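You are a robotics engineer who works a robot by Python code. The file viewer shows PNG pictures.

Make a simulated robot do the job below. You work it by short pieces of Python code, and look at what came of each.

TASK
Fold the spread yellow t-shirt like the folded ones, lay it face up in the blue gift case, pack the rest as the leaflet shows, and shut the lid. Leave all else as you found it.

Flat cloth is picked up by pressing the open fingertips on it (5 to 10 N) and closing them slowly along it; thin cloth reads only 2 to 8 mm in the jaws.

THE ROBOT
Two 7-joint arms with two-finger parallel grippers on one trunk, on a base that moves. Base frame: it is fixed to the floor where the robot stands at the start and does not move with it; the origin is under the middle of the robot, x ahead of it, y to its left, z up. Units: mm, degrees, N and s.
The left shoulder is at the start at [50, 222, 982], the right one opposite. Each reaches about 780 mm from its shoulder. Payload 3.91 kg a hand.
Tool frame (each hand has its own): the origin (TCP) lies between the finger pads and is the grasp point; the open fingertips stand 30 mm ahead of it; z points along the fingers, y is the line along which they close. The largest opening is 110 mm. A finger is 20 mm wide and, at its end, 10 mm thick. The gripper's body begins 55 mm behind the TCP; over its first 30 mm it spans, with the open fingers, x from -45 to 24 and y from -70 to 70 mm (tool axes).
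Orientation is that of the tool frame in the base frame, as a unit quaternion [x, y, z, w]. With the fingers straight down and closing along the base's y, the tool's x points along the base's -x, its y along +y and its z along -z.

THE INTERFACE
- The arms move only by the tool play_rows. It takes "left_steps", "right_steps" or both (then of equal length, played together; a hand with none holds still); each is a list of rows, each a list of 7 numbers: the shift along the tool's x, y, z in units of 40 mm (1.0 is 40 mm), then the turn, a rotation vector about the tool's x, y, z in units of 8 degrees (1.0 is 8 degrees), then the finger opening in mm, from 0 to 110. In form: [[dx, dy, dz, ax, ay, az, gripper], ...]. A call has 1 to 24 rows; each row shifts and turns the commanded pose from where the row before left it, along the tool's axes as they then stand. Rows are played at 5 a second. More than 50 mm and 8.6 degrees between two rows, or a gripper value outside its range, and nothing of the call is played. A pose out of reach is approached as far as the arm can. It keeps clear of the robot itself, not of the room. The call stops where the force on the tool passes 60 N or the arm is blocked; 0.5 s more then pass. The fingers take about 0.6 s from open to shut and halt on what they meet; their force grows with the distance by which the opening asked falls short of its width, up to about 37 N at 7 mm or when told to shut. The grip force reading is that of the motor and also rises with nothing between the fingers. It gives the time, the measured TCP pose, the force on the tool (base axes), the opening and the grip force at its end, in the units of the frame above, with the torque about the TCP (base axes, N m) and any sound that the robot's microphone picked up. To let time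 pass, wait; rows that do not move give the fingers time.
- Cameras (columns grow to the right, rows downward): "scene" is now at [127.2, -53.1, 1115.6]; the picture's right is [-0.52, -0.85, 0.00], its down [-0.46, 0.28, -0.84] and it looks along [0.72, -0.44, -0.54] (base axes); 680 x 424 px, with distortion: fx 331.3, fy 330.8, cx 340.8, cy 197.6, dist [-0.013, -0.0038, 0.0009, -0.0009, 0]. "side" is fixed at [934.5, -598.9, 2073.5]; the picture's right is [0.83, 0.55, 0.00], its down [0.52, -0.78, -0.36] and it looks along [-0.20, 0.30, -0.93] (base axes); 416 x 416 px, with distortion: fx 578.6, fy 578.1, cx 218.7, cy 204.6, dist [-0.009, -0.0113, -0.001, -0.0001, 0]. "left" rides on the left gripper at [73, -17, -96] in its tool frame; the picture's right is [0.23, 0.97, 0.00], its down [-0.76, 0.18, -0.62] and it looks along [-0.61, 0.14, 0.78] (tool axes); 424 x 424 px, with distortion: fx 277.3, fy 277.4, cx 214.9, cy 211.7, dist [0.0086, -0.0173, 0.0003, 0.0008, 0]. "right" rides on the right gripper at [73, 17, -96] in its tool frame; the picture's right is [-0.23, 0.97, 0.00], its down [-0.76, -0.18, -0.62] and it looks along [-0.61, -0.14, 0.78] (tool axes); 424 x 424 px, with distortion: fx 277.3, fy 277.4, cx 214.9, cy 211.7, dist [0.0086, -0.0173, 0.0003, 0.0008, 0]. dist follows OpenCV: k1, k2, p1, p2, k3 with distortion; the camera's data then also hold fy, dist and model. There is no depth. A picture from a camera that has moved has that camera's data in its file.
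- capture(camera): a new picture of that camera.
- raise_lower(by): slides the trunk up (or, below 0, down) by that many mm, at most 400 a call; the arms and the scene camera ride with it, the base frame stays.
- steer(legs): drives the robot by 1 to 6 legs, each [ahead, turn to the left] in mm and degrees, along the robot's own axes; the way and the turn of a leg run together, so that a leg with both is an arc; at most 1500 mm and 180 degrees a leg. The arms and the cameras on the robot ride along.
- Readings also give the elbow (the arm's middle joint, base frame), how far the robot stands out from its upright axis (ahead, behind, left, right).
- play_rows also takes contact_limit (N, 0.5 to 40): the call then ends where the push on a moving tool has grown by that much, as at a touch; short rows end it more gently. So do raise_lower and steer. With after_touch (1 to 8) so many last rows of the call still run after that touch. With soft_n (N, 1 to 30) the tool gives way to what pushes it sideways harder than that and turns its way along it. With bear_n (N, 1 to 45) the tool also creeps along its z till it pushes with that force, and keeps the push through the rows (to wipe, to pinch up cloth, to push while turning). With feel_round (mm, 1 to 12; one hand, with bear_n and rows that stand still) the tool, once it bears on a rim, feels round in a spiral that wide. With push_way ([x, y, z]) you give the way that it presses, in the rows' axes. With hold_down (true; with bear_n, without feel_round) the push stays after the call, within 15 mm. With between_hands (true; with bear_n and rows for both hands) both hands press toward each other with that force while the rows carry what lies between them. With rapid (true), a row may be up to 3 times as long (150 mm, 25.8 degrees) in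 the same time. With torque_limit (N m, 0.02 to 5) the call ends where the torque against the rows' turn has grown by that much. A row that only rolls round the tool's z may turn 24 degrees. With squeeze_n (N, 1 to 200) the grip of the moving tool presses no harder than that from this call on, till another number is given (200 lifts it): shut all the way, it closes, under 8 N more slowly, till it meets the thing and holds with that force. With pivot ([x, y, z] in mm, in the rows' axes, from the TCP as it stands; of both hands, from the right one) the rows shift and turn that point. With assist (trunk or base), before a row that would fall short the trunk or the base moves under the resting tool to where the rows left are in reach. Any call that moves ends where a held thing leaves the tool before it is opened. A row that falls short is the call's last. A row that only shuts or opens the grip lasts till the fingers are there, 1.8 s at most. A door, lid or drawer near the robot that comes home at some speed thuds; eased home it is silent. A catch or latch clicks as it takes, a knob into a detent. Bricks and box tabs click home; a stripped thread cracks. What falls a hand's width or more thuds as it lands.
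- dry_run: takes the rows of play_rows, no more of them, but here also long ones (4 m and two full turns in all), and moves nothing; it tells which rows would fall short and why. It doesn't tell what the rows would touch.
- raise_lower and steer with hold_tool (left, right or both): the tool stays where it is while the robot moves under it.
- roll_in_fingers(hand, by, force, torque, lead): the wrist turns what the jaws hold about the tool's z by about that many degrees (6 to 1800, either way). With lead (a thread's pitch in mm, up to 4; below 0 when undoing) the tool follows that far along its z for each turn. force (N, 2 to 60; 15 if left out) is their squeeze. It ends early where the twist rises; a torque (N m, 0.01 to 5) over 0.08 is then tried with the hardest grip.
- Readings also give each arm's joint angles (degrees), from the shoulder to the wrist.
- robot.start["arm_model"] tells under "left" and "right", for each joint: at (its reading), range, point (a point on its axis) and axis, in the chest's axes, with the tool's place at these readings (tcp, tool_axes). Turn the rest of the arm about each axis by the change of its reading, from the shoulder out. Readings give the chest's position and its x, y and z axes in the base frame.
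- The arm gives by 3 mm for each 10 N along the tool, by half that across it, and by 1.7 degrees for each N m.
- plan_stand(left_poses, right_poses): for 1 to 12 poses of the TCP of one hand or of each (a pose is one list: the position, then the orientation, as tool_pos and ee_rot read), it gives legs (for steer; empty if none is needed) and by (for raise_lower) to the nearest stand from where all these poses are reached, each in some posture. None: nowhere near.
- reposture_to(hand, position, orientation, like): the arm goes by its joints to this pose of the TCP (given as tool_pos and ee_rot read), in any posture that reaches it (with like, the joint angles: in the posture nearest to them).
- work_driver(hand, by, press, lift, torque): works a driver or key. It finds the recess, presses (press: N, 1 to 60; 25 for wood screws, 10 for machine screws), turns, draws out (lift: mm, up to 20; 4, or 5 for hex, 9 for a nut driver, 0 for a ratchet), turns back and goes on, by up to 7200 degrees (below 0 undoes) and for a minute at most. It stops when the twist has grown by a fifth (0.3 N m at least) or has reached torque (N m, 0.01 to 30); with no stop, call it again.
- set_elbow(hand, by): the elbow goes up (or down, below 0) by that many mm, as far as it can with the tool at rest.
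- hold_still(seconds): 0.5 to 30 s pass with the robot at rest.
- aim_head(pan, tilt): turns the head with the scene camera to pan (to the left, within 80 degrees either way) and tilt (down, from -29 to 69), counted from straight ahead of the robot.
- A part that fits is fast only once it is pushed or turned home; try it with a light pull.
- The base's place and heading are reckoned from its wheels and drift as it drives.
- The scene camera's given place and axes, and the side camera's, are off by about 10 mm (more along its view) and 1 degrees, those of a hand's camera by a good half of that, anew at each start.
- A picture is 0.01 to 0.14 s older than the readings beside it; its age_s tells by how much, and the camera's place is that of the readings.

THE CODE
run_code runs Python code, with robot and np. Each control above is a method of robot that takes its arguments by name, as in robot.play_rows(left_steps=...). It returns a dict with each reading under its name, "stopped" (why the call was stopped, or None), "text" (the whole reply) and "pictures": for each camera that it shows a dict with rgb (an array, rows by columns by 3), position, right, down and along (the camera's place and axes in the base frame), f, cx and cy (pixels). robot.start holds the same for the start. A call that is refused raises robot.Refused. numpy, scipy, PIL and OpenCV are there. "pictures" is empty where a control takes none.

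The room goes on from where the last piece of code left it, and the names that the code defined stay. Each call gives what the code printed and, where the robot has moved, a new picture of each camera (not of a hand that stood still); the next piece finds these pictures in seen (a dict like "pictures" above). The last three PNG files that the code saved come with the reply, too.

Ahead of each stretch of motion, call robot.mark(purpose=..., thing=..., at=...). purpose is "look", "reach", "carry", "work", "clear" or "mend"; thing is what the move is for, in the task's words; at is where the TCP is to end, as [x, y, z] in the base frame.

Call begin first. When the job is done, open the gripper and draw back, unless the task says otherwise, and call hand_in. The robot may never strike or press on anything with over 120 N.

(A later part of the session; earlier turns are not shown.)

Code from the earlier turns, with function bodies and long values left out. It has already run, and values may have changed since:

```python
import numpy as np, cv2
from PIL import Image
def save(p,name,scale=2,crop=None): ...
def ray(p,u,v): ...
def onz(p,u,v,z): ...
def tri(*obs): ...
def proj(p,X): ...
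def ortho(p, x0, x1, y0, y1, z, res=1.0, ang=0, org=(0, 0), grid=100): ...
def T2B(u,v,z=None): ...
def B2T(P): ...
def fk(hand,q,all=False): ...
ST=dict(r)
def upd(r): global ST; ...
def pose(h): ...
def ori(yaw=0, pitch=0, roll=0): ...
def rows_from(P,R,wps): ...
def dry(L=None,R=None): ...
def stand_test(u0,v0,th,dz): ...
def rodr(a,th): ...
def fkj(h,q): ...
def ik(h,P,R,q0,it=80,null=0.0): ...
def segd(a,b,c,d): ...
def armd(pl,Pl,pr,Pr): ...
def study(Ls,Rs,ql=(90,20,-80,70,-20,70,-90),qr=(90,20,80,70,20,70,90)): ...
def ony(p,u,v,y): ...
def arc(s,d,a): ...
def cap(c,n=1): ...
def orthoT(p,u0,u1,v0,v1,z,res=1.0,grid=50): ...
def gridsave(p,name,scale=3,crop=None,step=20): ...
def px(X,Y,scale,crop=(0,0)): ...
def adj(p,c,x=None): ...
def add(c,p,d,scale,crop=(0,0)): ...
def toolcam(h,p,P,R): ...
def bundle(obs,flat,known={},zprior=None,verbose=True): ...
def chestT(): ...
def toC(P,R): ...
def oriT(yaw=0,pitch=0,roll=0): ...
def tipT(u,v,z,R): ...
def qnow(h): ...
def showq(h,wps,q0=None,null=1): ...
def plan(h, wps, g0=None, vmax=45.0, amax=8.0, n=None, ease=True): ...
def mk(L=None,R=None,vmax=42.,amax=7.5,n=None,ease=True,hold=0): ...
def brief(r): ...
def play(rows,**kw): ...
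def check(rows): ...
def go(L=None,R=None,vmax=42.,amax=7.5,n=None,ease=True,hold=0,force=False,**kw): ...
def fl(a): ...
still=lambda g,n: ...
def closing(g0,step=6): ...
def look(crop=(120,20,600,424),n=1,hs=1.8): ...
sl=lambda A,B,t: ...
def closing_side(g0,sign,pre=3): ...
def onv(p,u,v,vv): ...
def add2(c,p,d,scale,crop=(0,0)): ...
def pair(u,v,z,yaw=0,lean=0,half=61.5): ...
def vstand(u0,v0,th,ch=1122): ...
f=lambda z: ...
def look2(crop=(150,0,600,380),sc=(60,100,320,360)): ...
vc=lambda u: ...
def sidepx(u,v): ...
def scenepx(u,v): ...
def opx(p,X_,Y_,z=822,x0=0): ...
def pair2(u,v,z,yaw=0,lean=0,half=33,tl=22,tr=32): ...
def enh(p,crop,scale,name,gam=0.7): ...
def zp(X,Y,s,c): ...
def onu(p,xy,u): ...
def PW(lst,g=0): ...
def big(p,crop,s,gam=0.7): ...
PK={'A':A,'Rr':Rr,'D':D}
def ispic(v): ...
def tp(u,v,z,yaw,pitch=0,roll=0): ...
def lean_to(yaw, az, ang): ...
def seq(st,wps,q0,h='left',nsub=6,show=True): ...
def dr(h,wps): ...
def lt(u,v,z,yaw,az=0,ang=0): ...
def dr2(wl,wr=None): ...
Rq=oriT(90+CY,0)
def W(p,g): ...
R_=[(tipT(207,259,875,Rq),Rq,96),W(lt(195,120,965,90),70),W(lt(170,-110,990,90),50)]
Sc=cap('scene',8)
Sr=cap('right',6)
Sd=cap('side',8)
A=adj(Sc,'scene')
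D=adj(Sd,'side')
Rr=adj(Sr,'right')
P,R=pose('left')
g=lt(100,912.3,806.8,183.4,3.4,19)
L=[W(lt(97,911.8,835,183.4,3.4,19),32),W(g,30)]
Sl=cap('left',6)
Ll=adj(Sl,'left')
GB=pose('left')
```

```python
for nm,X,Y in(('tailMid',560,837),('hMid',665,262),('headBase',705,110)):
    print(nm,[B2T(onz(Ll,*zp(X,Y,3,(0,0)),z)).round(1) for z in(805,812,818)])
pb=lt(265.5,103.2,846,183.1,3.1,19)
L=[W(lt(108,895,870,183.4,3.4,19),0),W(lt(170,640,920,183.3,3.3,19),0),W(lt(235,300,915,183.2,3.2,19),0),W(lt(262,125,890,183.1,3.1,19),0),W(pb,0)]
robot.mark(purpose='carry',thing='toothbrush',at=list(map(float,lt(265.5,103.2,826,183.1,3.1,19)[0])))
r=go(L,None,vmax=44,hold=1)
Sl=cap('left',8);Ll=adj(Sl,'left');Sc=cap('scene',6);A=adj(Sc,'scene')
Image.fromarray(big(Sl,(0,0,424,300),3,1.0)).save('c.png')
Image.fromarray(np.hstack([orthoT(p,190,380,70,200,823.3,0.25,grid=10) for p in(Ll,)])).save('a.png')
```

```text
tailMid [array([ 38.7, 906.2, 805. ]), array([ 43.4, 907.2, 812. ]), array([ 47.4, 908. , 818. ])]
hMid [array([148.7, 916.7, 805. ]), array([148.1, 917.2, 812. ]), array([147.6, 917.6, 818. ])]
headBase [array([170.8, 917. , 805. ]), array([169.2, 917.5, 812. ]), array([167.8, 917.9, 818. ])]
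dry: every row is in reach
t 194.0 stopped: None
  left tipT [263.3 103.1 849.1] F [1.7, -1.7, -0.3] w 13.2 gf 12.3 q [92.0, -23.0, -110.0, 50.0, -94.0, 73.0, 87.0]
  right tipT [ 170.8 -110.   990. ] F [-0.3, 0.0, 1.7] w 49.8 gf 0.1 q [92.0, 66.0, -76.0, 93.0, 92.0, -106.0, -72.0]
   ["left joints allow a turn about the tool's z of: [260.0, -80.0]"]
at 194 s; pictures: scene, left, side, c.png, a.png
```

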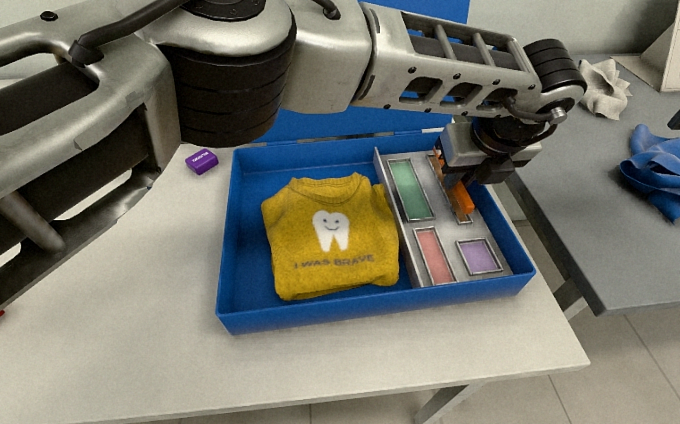

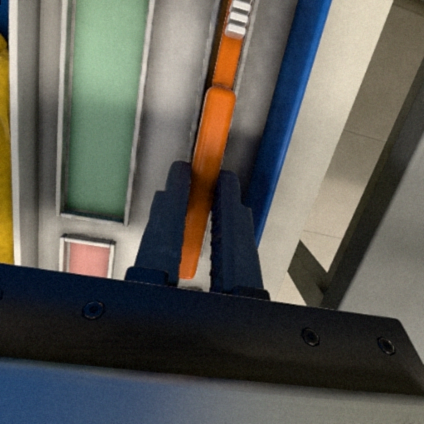

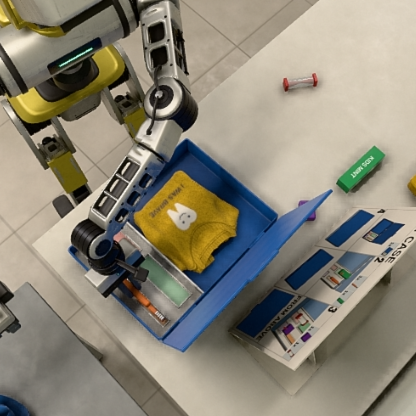

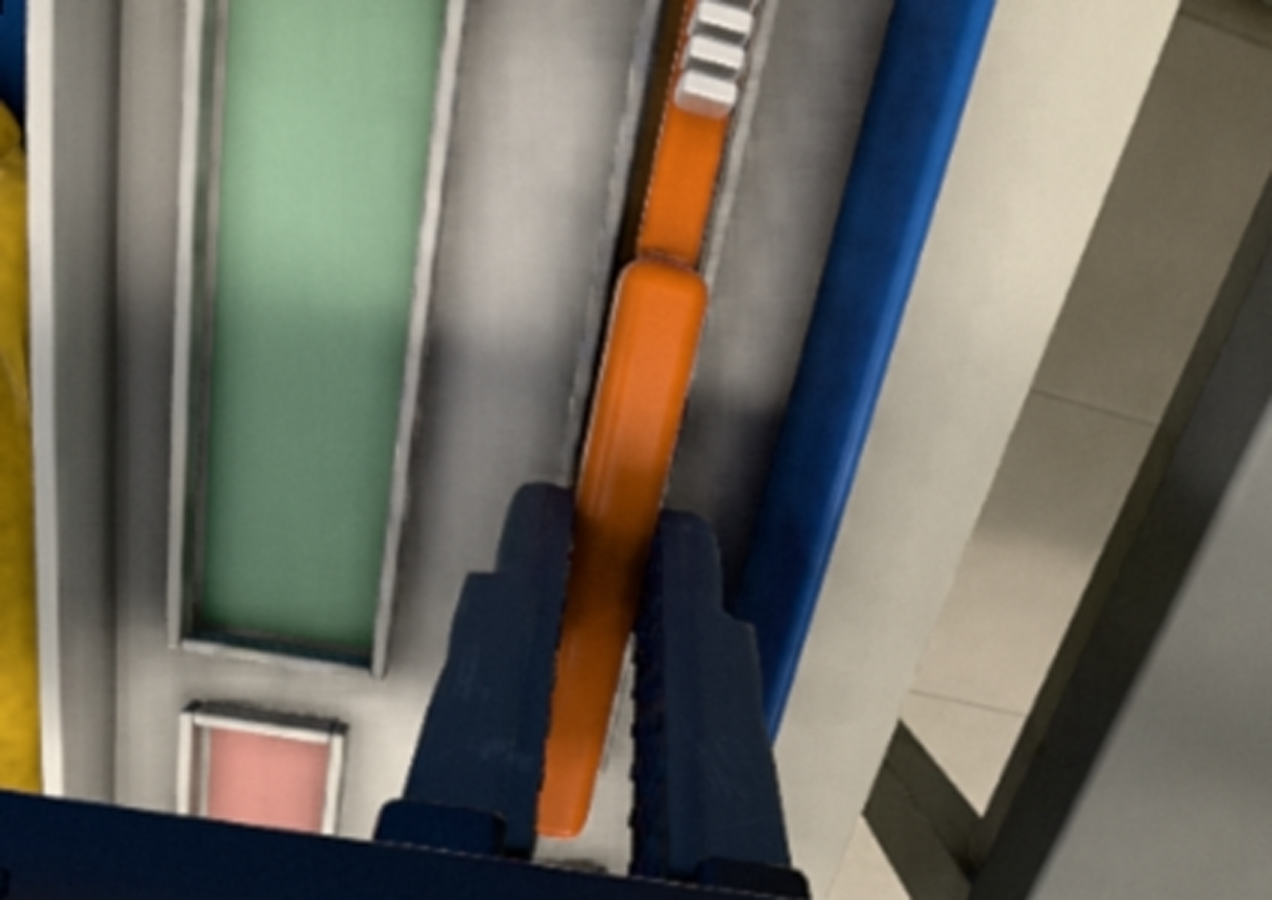

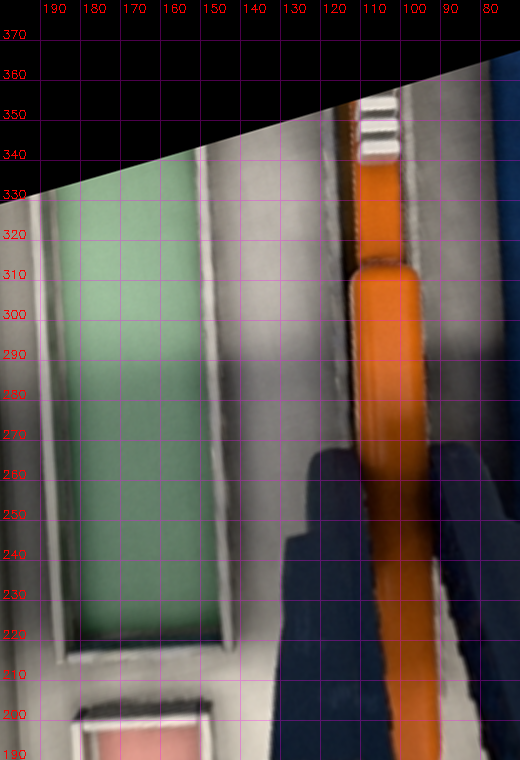

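```python
P,R=pose('left');print('rot err',np.degrees((R*pb[1].inv()).as_rotvec()).round(2))
tipn=B2T(P+R.apply([0,0,30]));print(tipn)
Image.fromarray(np.hstack([orthoT(Ll,190,365,85,125,z,0.18,grid=5) for z in(tipn[2]+6.5,tipn[2]-2.5,tipn[2]+11,823.3)])).save('a.png')
print(GB[0],B2T(GB[0]+GB[1].apply([0,0,30])),np.degrees((GB[1]*g[1].inv()).as_rotvec()).round(2))
```

```text
rot err [-0.1 -0.2 -0.1]
[263.3 103.1 849.1]
[648.  361.9 835.4] [100.1 912.4 807. ] [0.2 0.1 0.5]
at 194 s; pictures: a.png
```

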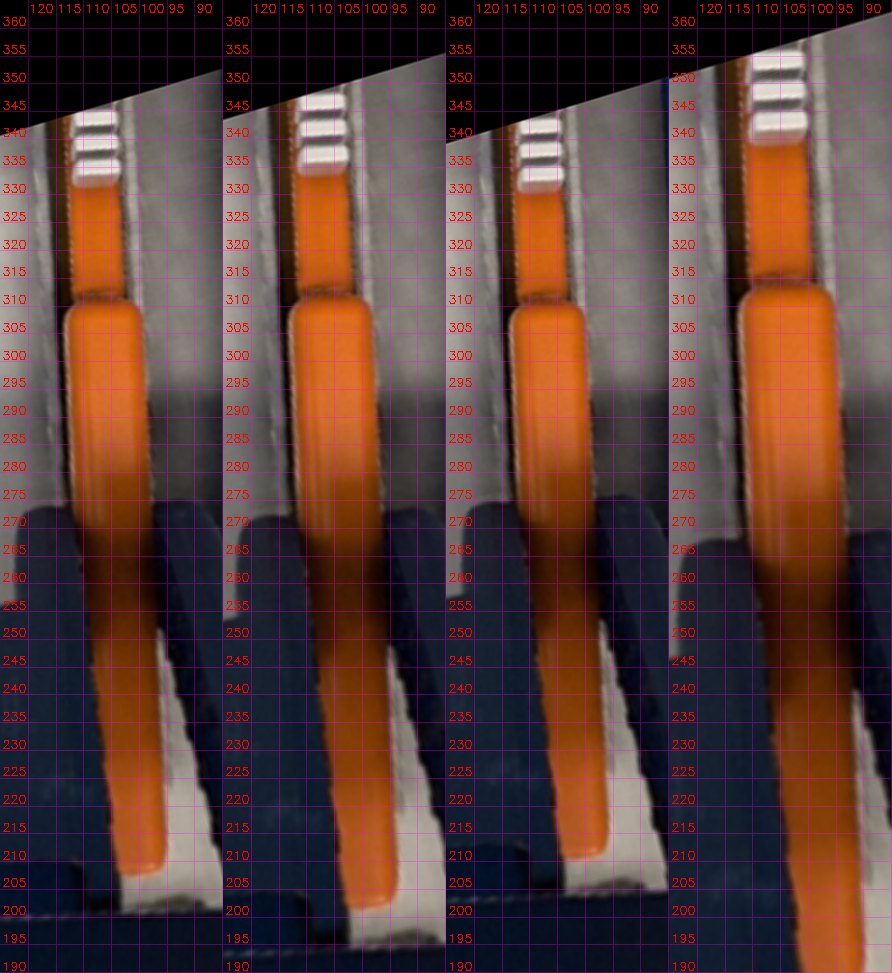

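```python
pb=lt(263.0,102.7,826.0,183.4,3.4,19)
r=go([W(lt(263.0,102.7,835,183.4,3.4,19),0),W(pb,0)],None,n=5,hold=1,contact_limit=6)
Sl=cap('left',6);Ll=adj(Sl,'left');Sc=cap('scene',6);A=adj(Sc,'scene');Sd=cap('side',6)
Image.fromarray(big(Sl,(100,0,330,300),3,1.0)).save('c.png')
Image.fromarray(big(Sc,(400,130,530,260),7,1.0)).save('a.png')
Image.fromarray(big(Sd,(95,250,190,345),9,1.0)).save('b.png')
```

```text
dry: every row is in reach
t 195.7 stopped: stopped in row 6 (left hand): the force on the tool changed by as much as was asked; the commanded pose now lies on the row's line, as far along as the tool got
  left tipT [263.2 102.2 831.4] F [0.8, 0.7, 2.3] w 13.2 gf 12.9 q [90.0, -24.0, -112.0, 47.0, -95.0, 72.0, 87.0]
  right tipT [ 170.7 -110.3  989.8] F [0.3, 0.8, 1.0] w 49.8 gf 0.1 q [92.0, 66.0, -76.0, 93.0, 92.0, -106.0, -72.0]
   ["left joints allow a turn about the tool's z of: [250.0, -80.0]", "stopped in row 6 (left hand): the force on the tool changed by as much as was asked; the commanded pose now lies on the row's line, as far along as the tool got"]
at 196 s; pictures: scene, left, side, c.png, a.png, b.png
```

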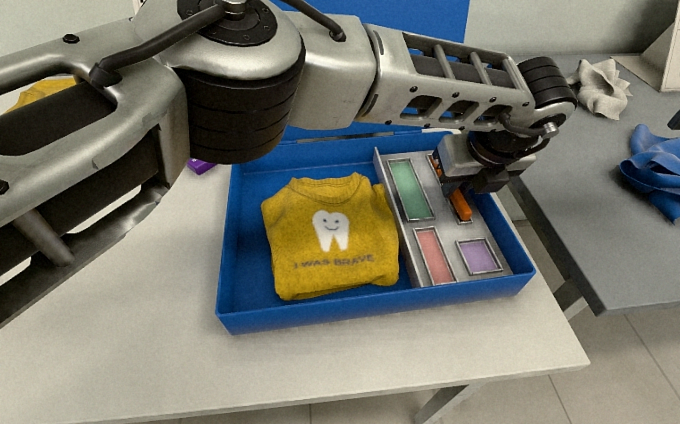

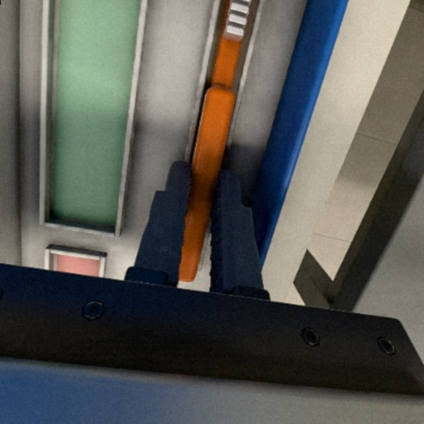

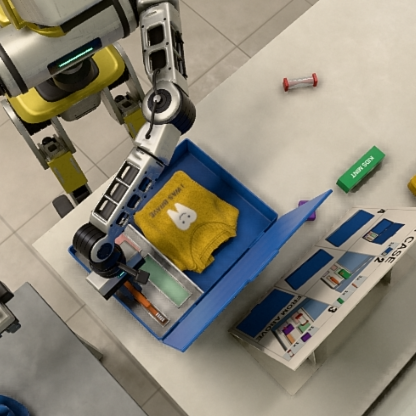

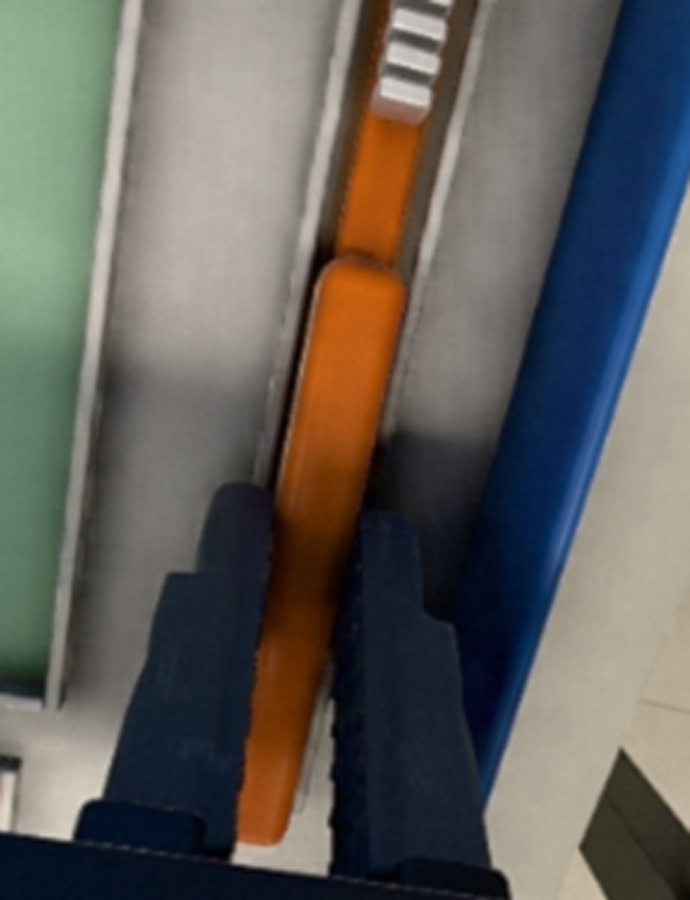

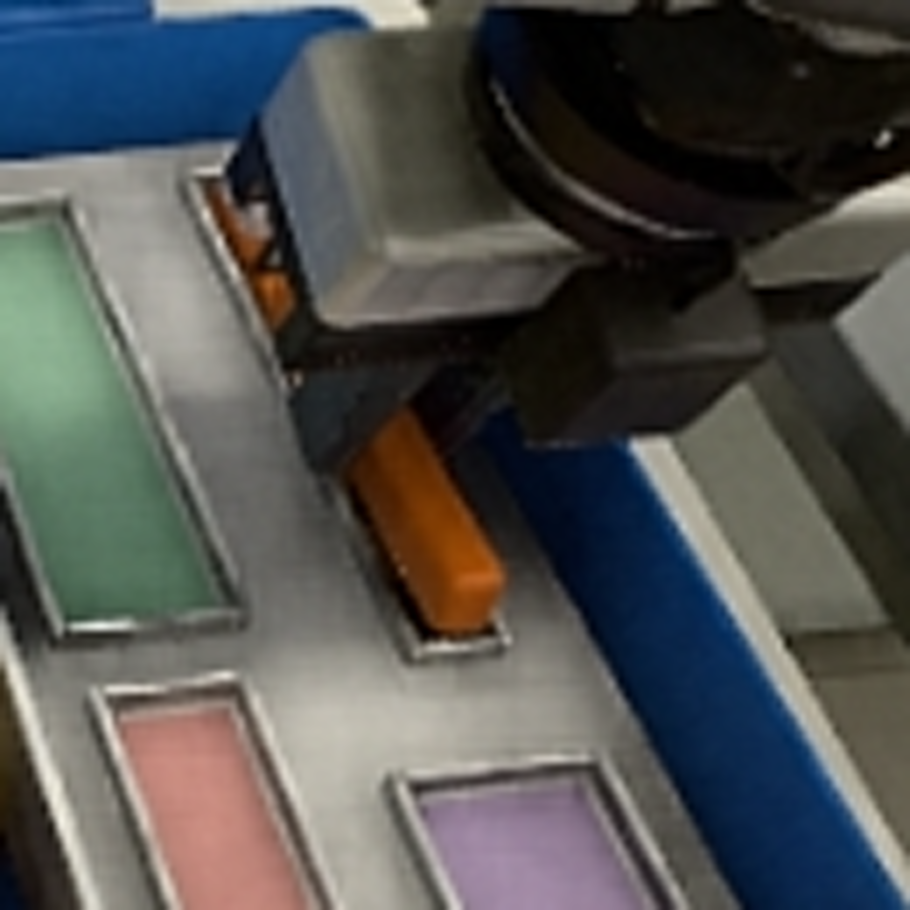

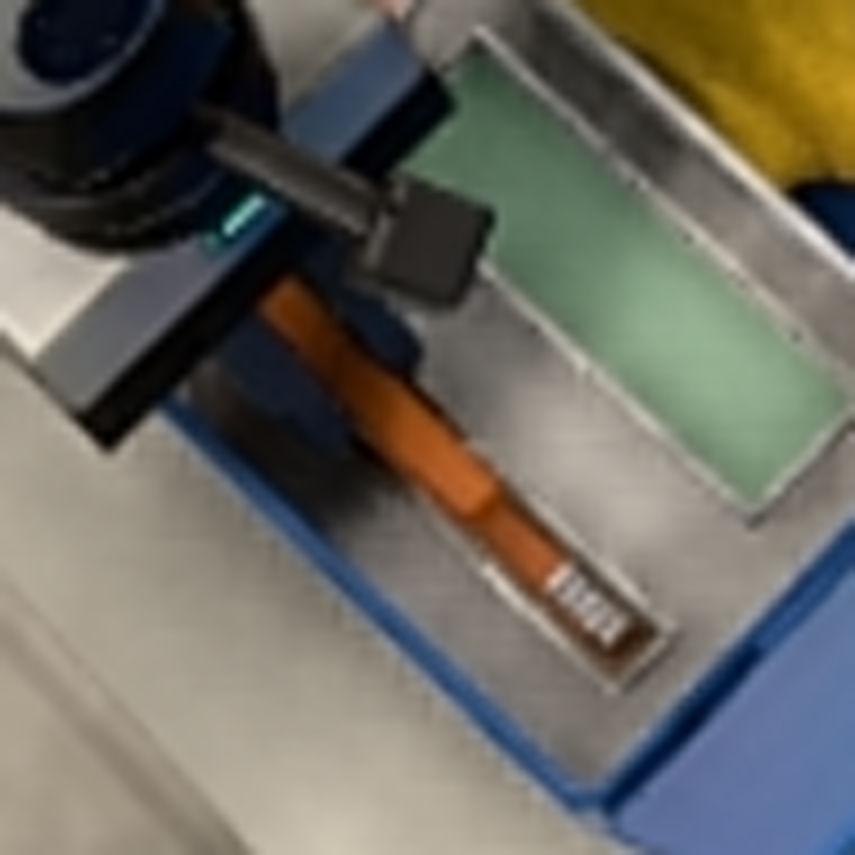

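```python
Sc=cap('scene',12);A=adj(Sc,'scene');Sr=cap('right',8);Rr=adj(Sr,'right')
P,R=pose('left');tipn=B2T(P+R.apply([0,0,30]));print(tipn,'rot err',np.degrees((R*pb[1].inv()).as_rotvec()).round(2))
Image.fromarray(big(Sc,(435,175,490,235),16,0.7)).save('a.png')
Image.fromarray(np.hstack([orthoT(Ll,190,365,85,125,z,0.18,grid=5) for z in(tipn[2]+6.5,823.3)]+[orthoT(A,190,365,85,125,z,0.18,grid=5) for z in(823.3,838)])).save('b.png')
Image.fromarray(big(Sr,(150,215,290,285),8,0.8)).save('c.png')
print(robot.hold_still.__doc__ if False else ST['left_force'],ST['left_wrist_torque'])
```

```text
[263.2 102.2 831.4] rot err [-0.   0.1 -0.2]
[0.8, 0.7, 2.3] [-0.16, 0.2, -0.19]
at 196 s; pictures: a.png, b.png, c.png
```

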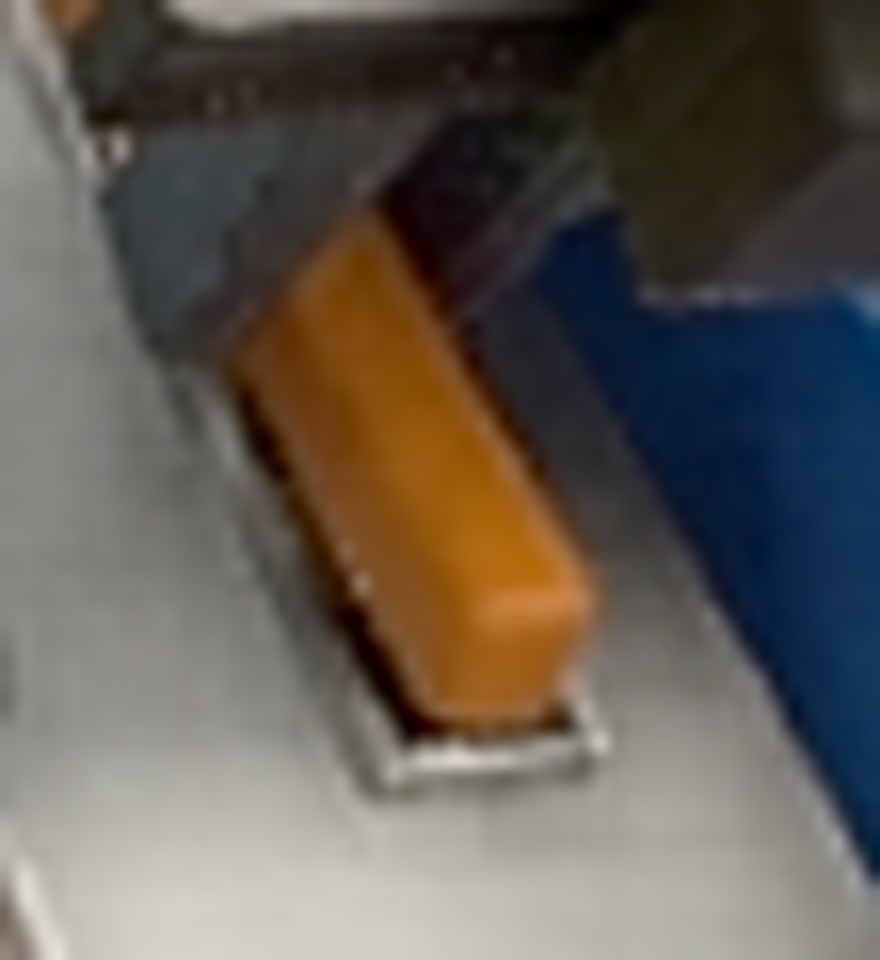

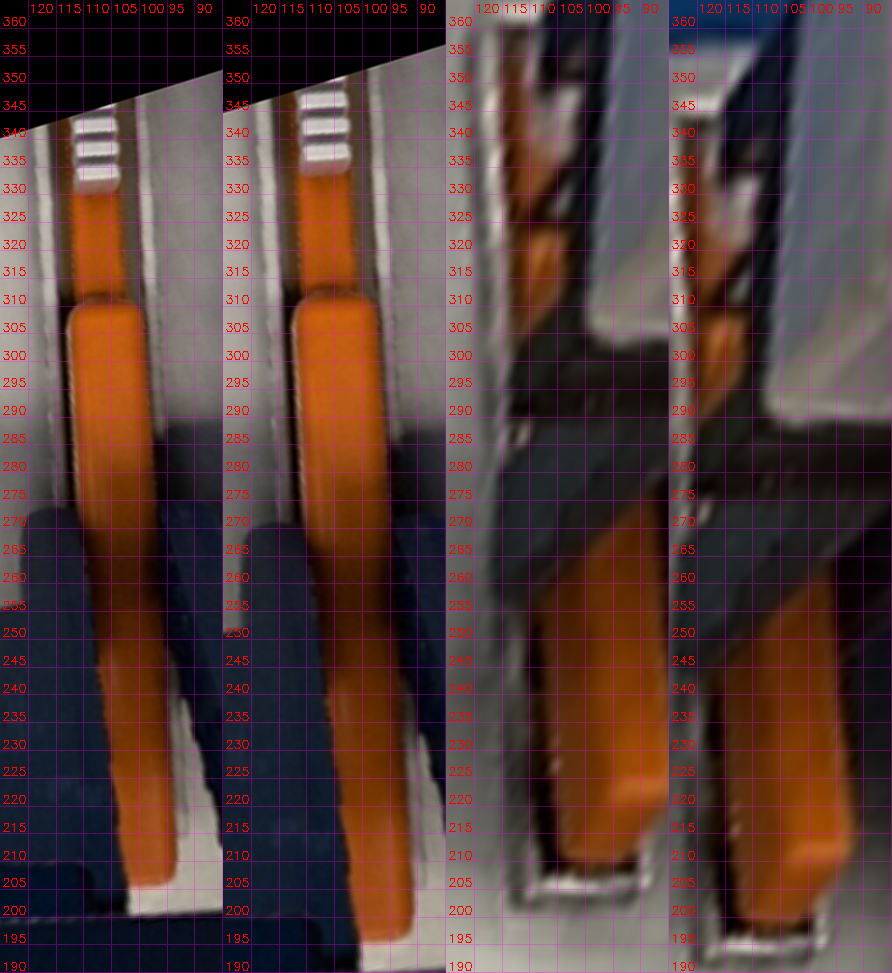

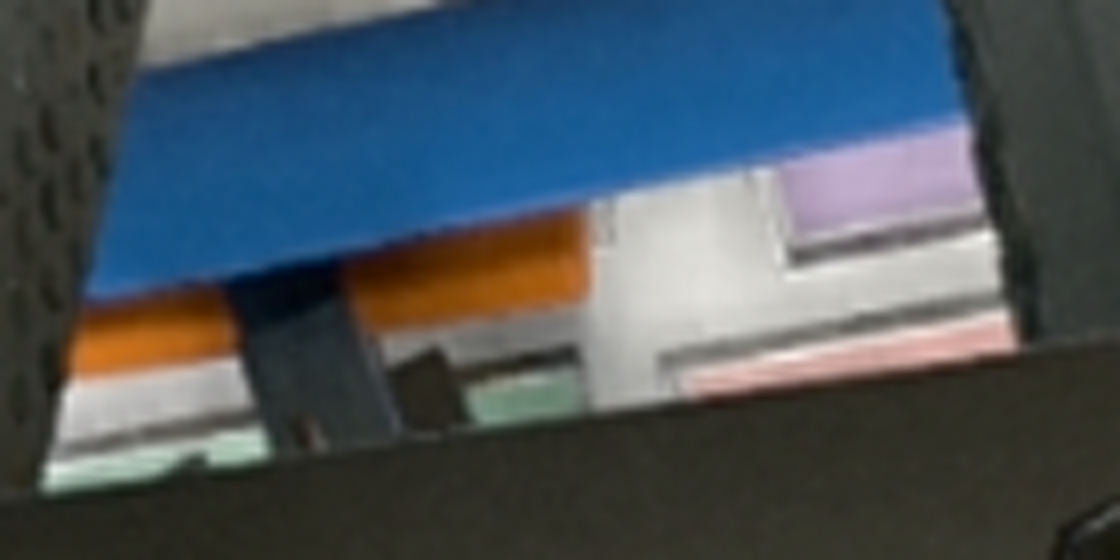

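```python
pb=lt(264.6,102.6,827.5,183.4,3.4,19)
r=go([W(lt(264.6,102.6,831.5,183.4,3.4,19),0),W(pb,0)],None,n=3,hold=2)
Sl=cap('left',6);Ll=adj(Sl,'left');Sc=cap('scene',10);A=adj(Sc,'scene');Sd=cap('side',8)
Image.fromarray(big(Sl,(100,0,330,300),3,1.0)).save('c.png')
Image.fromarray(big(Sc,(420,145,490,235),11,0.7)).save('a.png')
Image.fromarray(big(Sd,(115,270,180,335),12,1.0)).save('b.png')
```

```text
dry: every row is in reach
t 196.8 stopped: None
  left tipT [265.5 102.4 830.4] F [2.2, -0.6, 6.2] w 13.2 gf 12.9 q [90.0, -24.0, -112.0, 47.0, -95.0, 72.0, 87.0]
  right tipT [ 170.7 -110.1  989.9] F [0.4, 0.7, 1.0] w 49.8 gf 0.1 q [92.0, 66.0, -76.0, 93.0, 92.0, -106.0, -72.0]
   ["left joints allow a turn about the tool's z of: [250.0, -80.0]"]
at 197 s; pictures: scene, side, c.png, a.png, b.png
```

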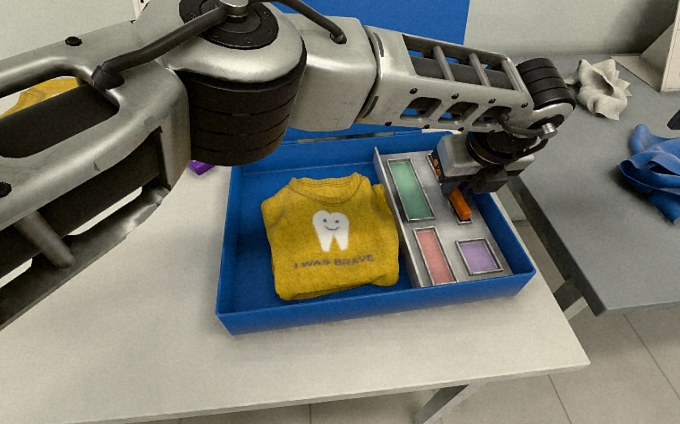

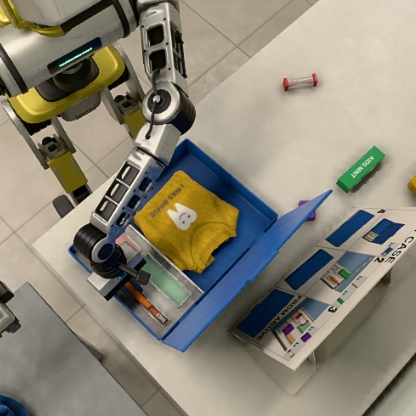

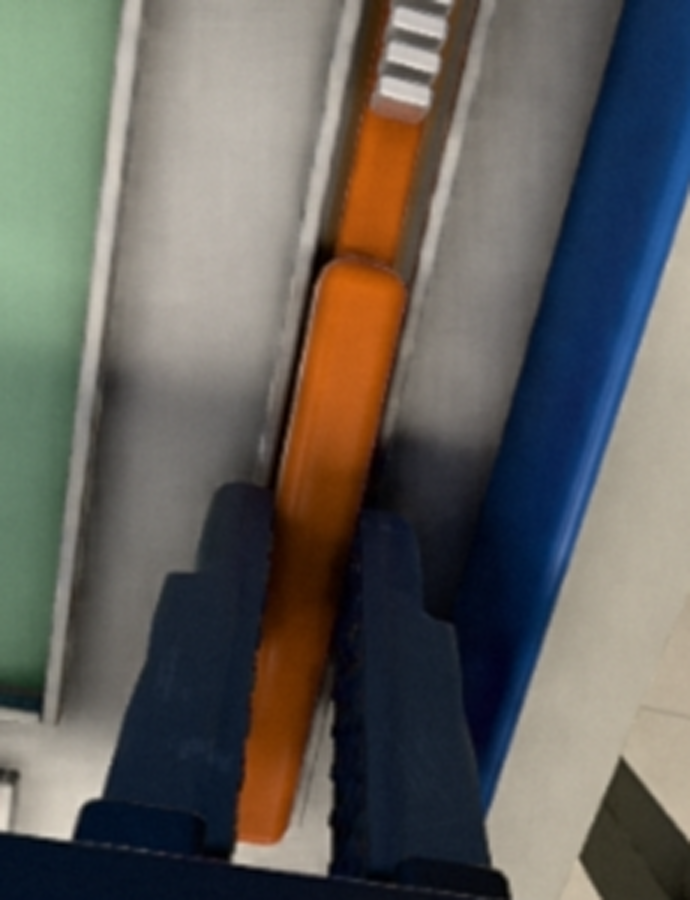

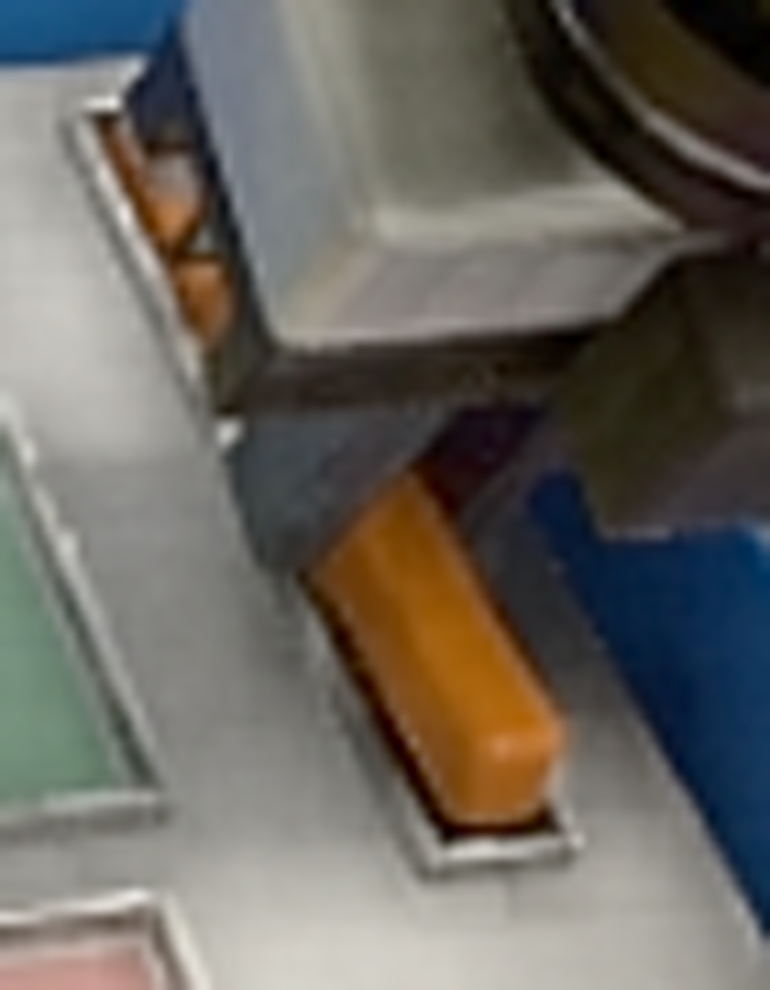

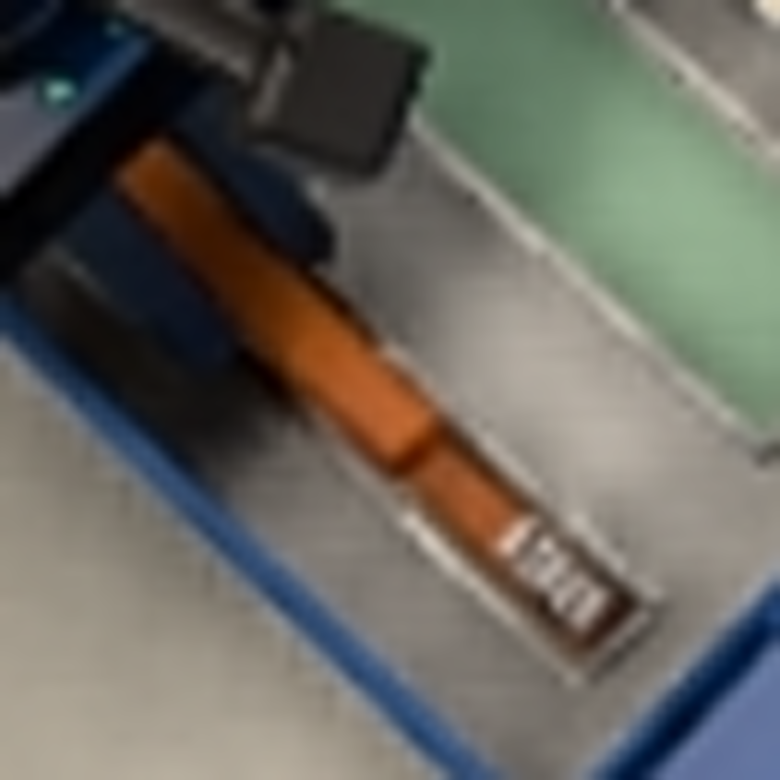

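```python
robot.mark(purpose='clear',thing='toothbrush',at=list(map(float,lt(255,125,900,183.4,3.4,19)[0])))
r=play({'left_steps':still(18.5,2)})
r=go([W(lt(263.5,103,850,183.4,3.4,19),18.5),W(lt(255,125,895,183.4,3.4,17),24)],None,vmax=25)
Sl=cap('left',6);Ll=adj(Sl,'left');Sc=cap('scene',10);A=adj(Sc,'scene');Sd=cap('side',8);D=adj(Sd,'side')
Image.fromarray(big(Sl,(0,0,424,300),3,1.0)).save('c.png')
Image.fromarray(big(Sc,(380,135,520,295),6,0.8)).save('a.png')
Image.fromarray(np.hstack([orthoT(p,340,470,470,780,z,0.4,grid=20) for p,z in((D,826),)]+[orthoT(adj(PK['A'],'scene',np.zeros(6)),340,470,470,780,826,0.4,grid=20)])).save('b.png')
```

```text
t 198.0 stopped: None
  left tipT [265.2 102.3 830.4] F [0.9, -0.1, 0.2] w 18.3 gf 0.0 q [90.0, -24.0, -112.0, 47.0, -95.0, 72.0, 87.0]
  right tipT [ 170.9 -110.2  989.9] F [-0.2, 0.4, 1.2] w 49.8 gf 0.1 q [92.0, 66.0, -76.0, 93.0, 92.0, -106.0, -72.0]
   ["left joints allow a turn about the tool's z of: [250.0, -80.0]"]
dry: every row is in reach
t 199.3 stopped: None
  left tipT [254.8 125.1 892.1] F [1.7, -1.1, 0.8] w 24.3 gf 0.1 q [98.0, -16.0, -106.0, 60.0, -91.0, 78.0, 89.0]
  right tipT [ 170.9 -110.3  989.7] F [-0.3, 0.9, 0.6] w 49.8 gf 0.1 q [92.0, 66.0, -76.0, 93.0, 92.0, -106.0, -72.0]
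   ["left joints allow a turn about the tool's z of: [260.0, -80.0]"]
at 199 s; pictures: scene, left, side, c.png, a.png, b.png
```

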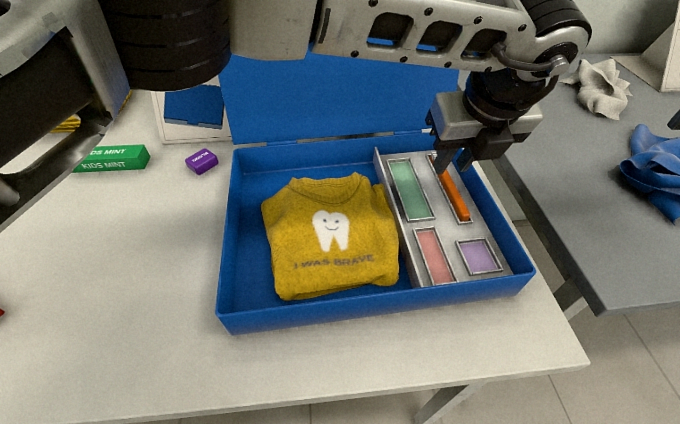

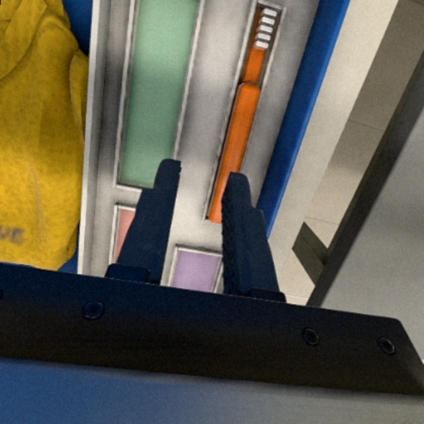

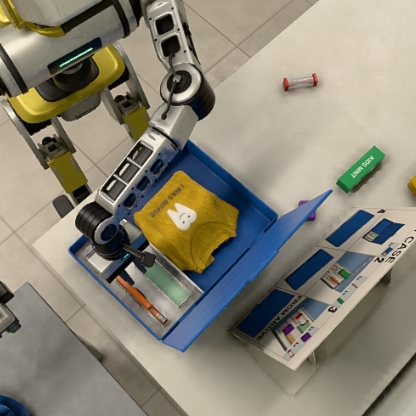

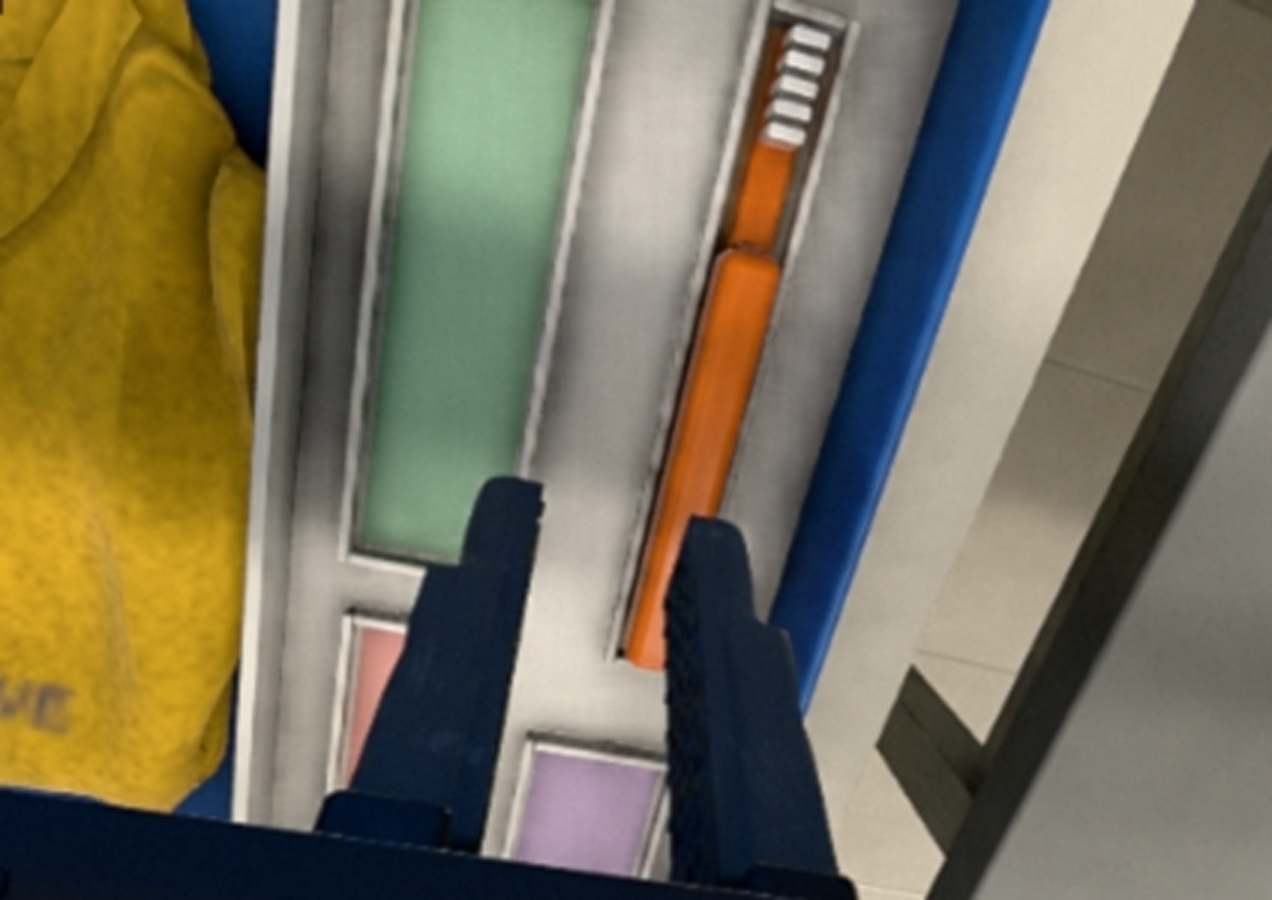

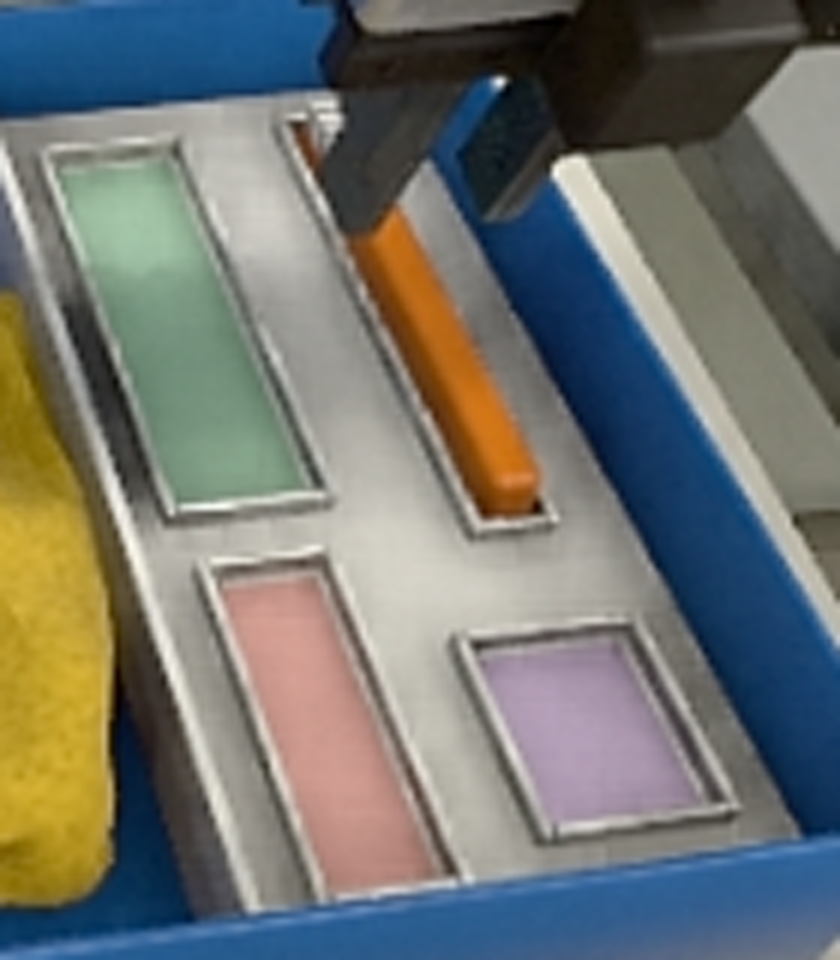

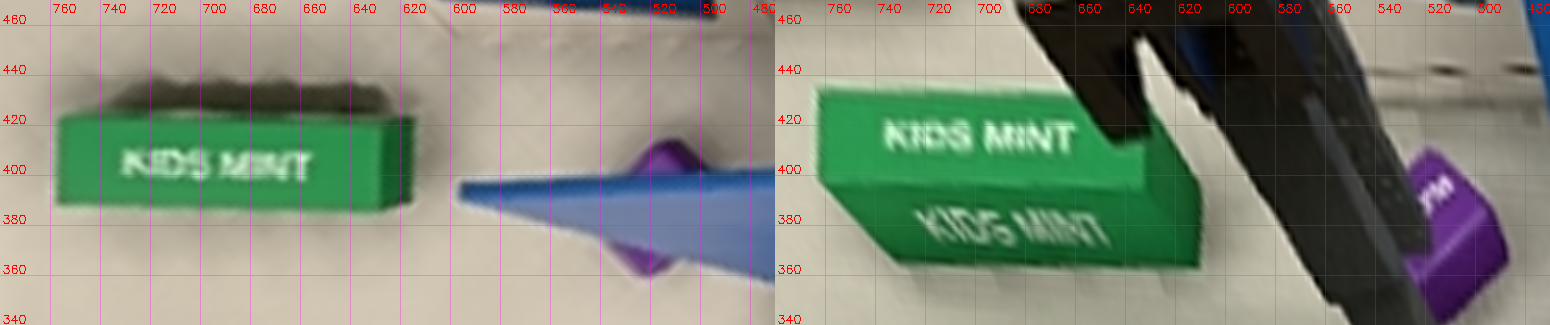

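```python
LB=Ll
for nm,X,Y in(('green nearL',343,558),('red farL',346,617),('purple farL',529,741),('purple farR',667,766),('orange farL',772,4),('orange farR',855,24),('orange nearL',610,657)):
    print(nm,[B2T(onz(Ll,*zp(X,Y,3,(0,0)),z)).round(1) for z in(823.3,826.5)])
L=[W(lt(250,330,930,160,0,10),40),W(lt(300,600,925,115,0,3),56),W(lt(407,690,872,89.5),58)]
robot.mark(purpose='reach',thing='toothpaste',at=list(map(float,lt(409,690,812,89.5)[0])))
r=go(L,None,vmax=44,hold=1)
Sl=cap('left',8);Ll=adj(Sl,'left');Sc=cap('scene',8);A=adj(Sc,'scene')
Image.fromarray(big(Sl,(0,0,424,300),3,1.0)).save('c.png')
Image.fromarray(big(Sc,(40,120,240,200),6,1.0)).save('a.png')
```

```text
green nearL [array([215.1, 184.5, 823.3]), array([216.4, 183.8, 826.5])]
red farL [array([198.9, 181.3, 823.3]), array([200.4, 180.7, 826.5])]
purple farL [array([173.7, 125.4, 823.3]), array([175.5, 125.6, 826.5])]
purple farR [array([175.4,  83.9, 823.3]), array([177.2,  84.8, 826.5])]
orange farL [array([360.3, 117. , 823.3]), array([359.4, 117.3, 826.5])]
orange farR [array([362.4,  98.6, 823.3]), array([361.4,  99.2, 826.5])]
orange nearL [array([205.4, 109.8, 823.3]), array([206.8, 110.2, 826.5])]
dry: every row is in reach
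t 203.6 stopped: None
  left tipT [407.  690.6 874.3] F [1.5, -1.1, 0.0] w 58.2 gf 0.1 q [94.0, 46.0, -106.0, 45.0, -79.0, 83.0, -83.0]
  right tipT [ 171.  -110.3  989.7] F [-0.4, 0.6, 0.6] w 49.8 gf 0.1 q [92.0, 66.0, -76.0, 93.0, 92.0, -106.0, -72.0]
   ["left joints allow a turn about the tool's z of: [90.0, -260.0]"]
at 204 s; pictures: scene, left, side, c.png, a.png
```

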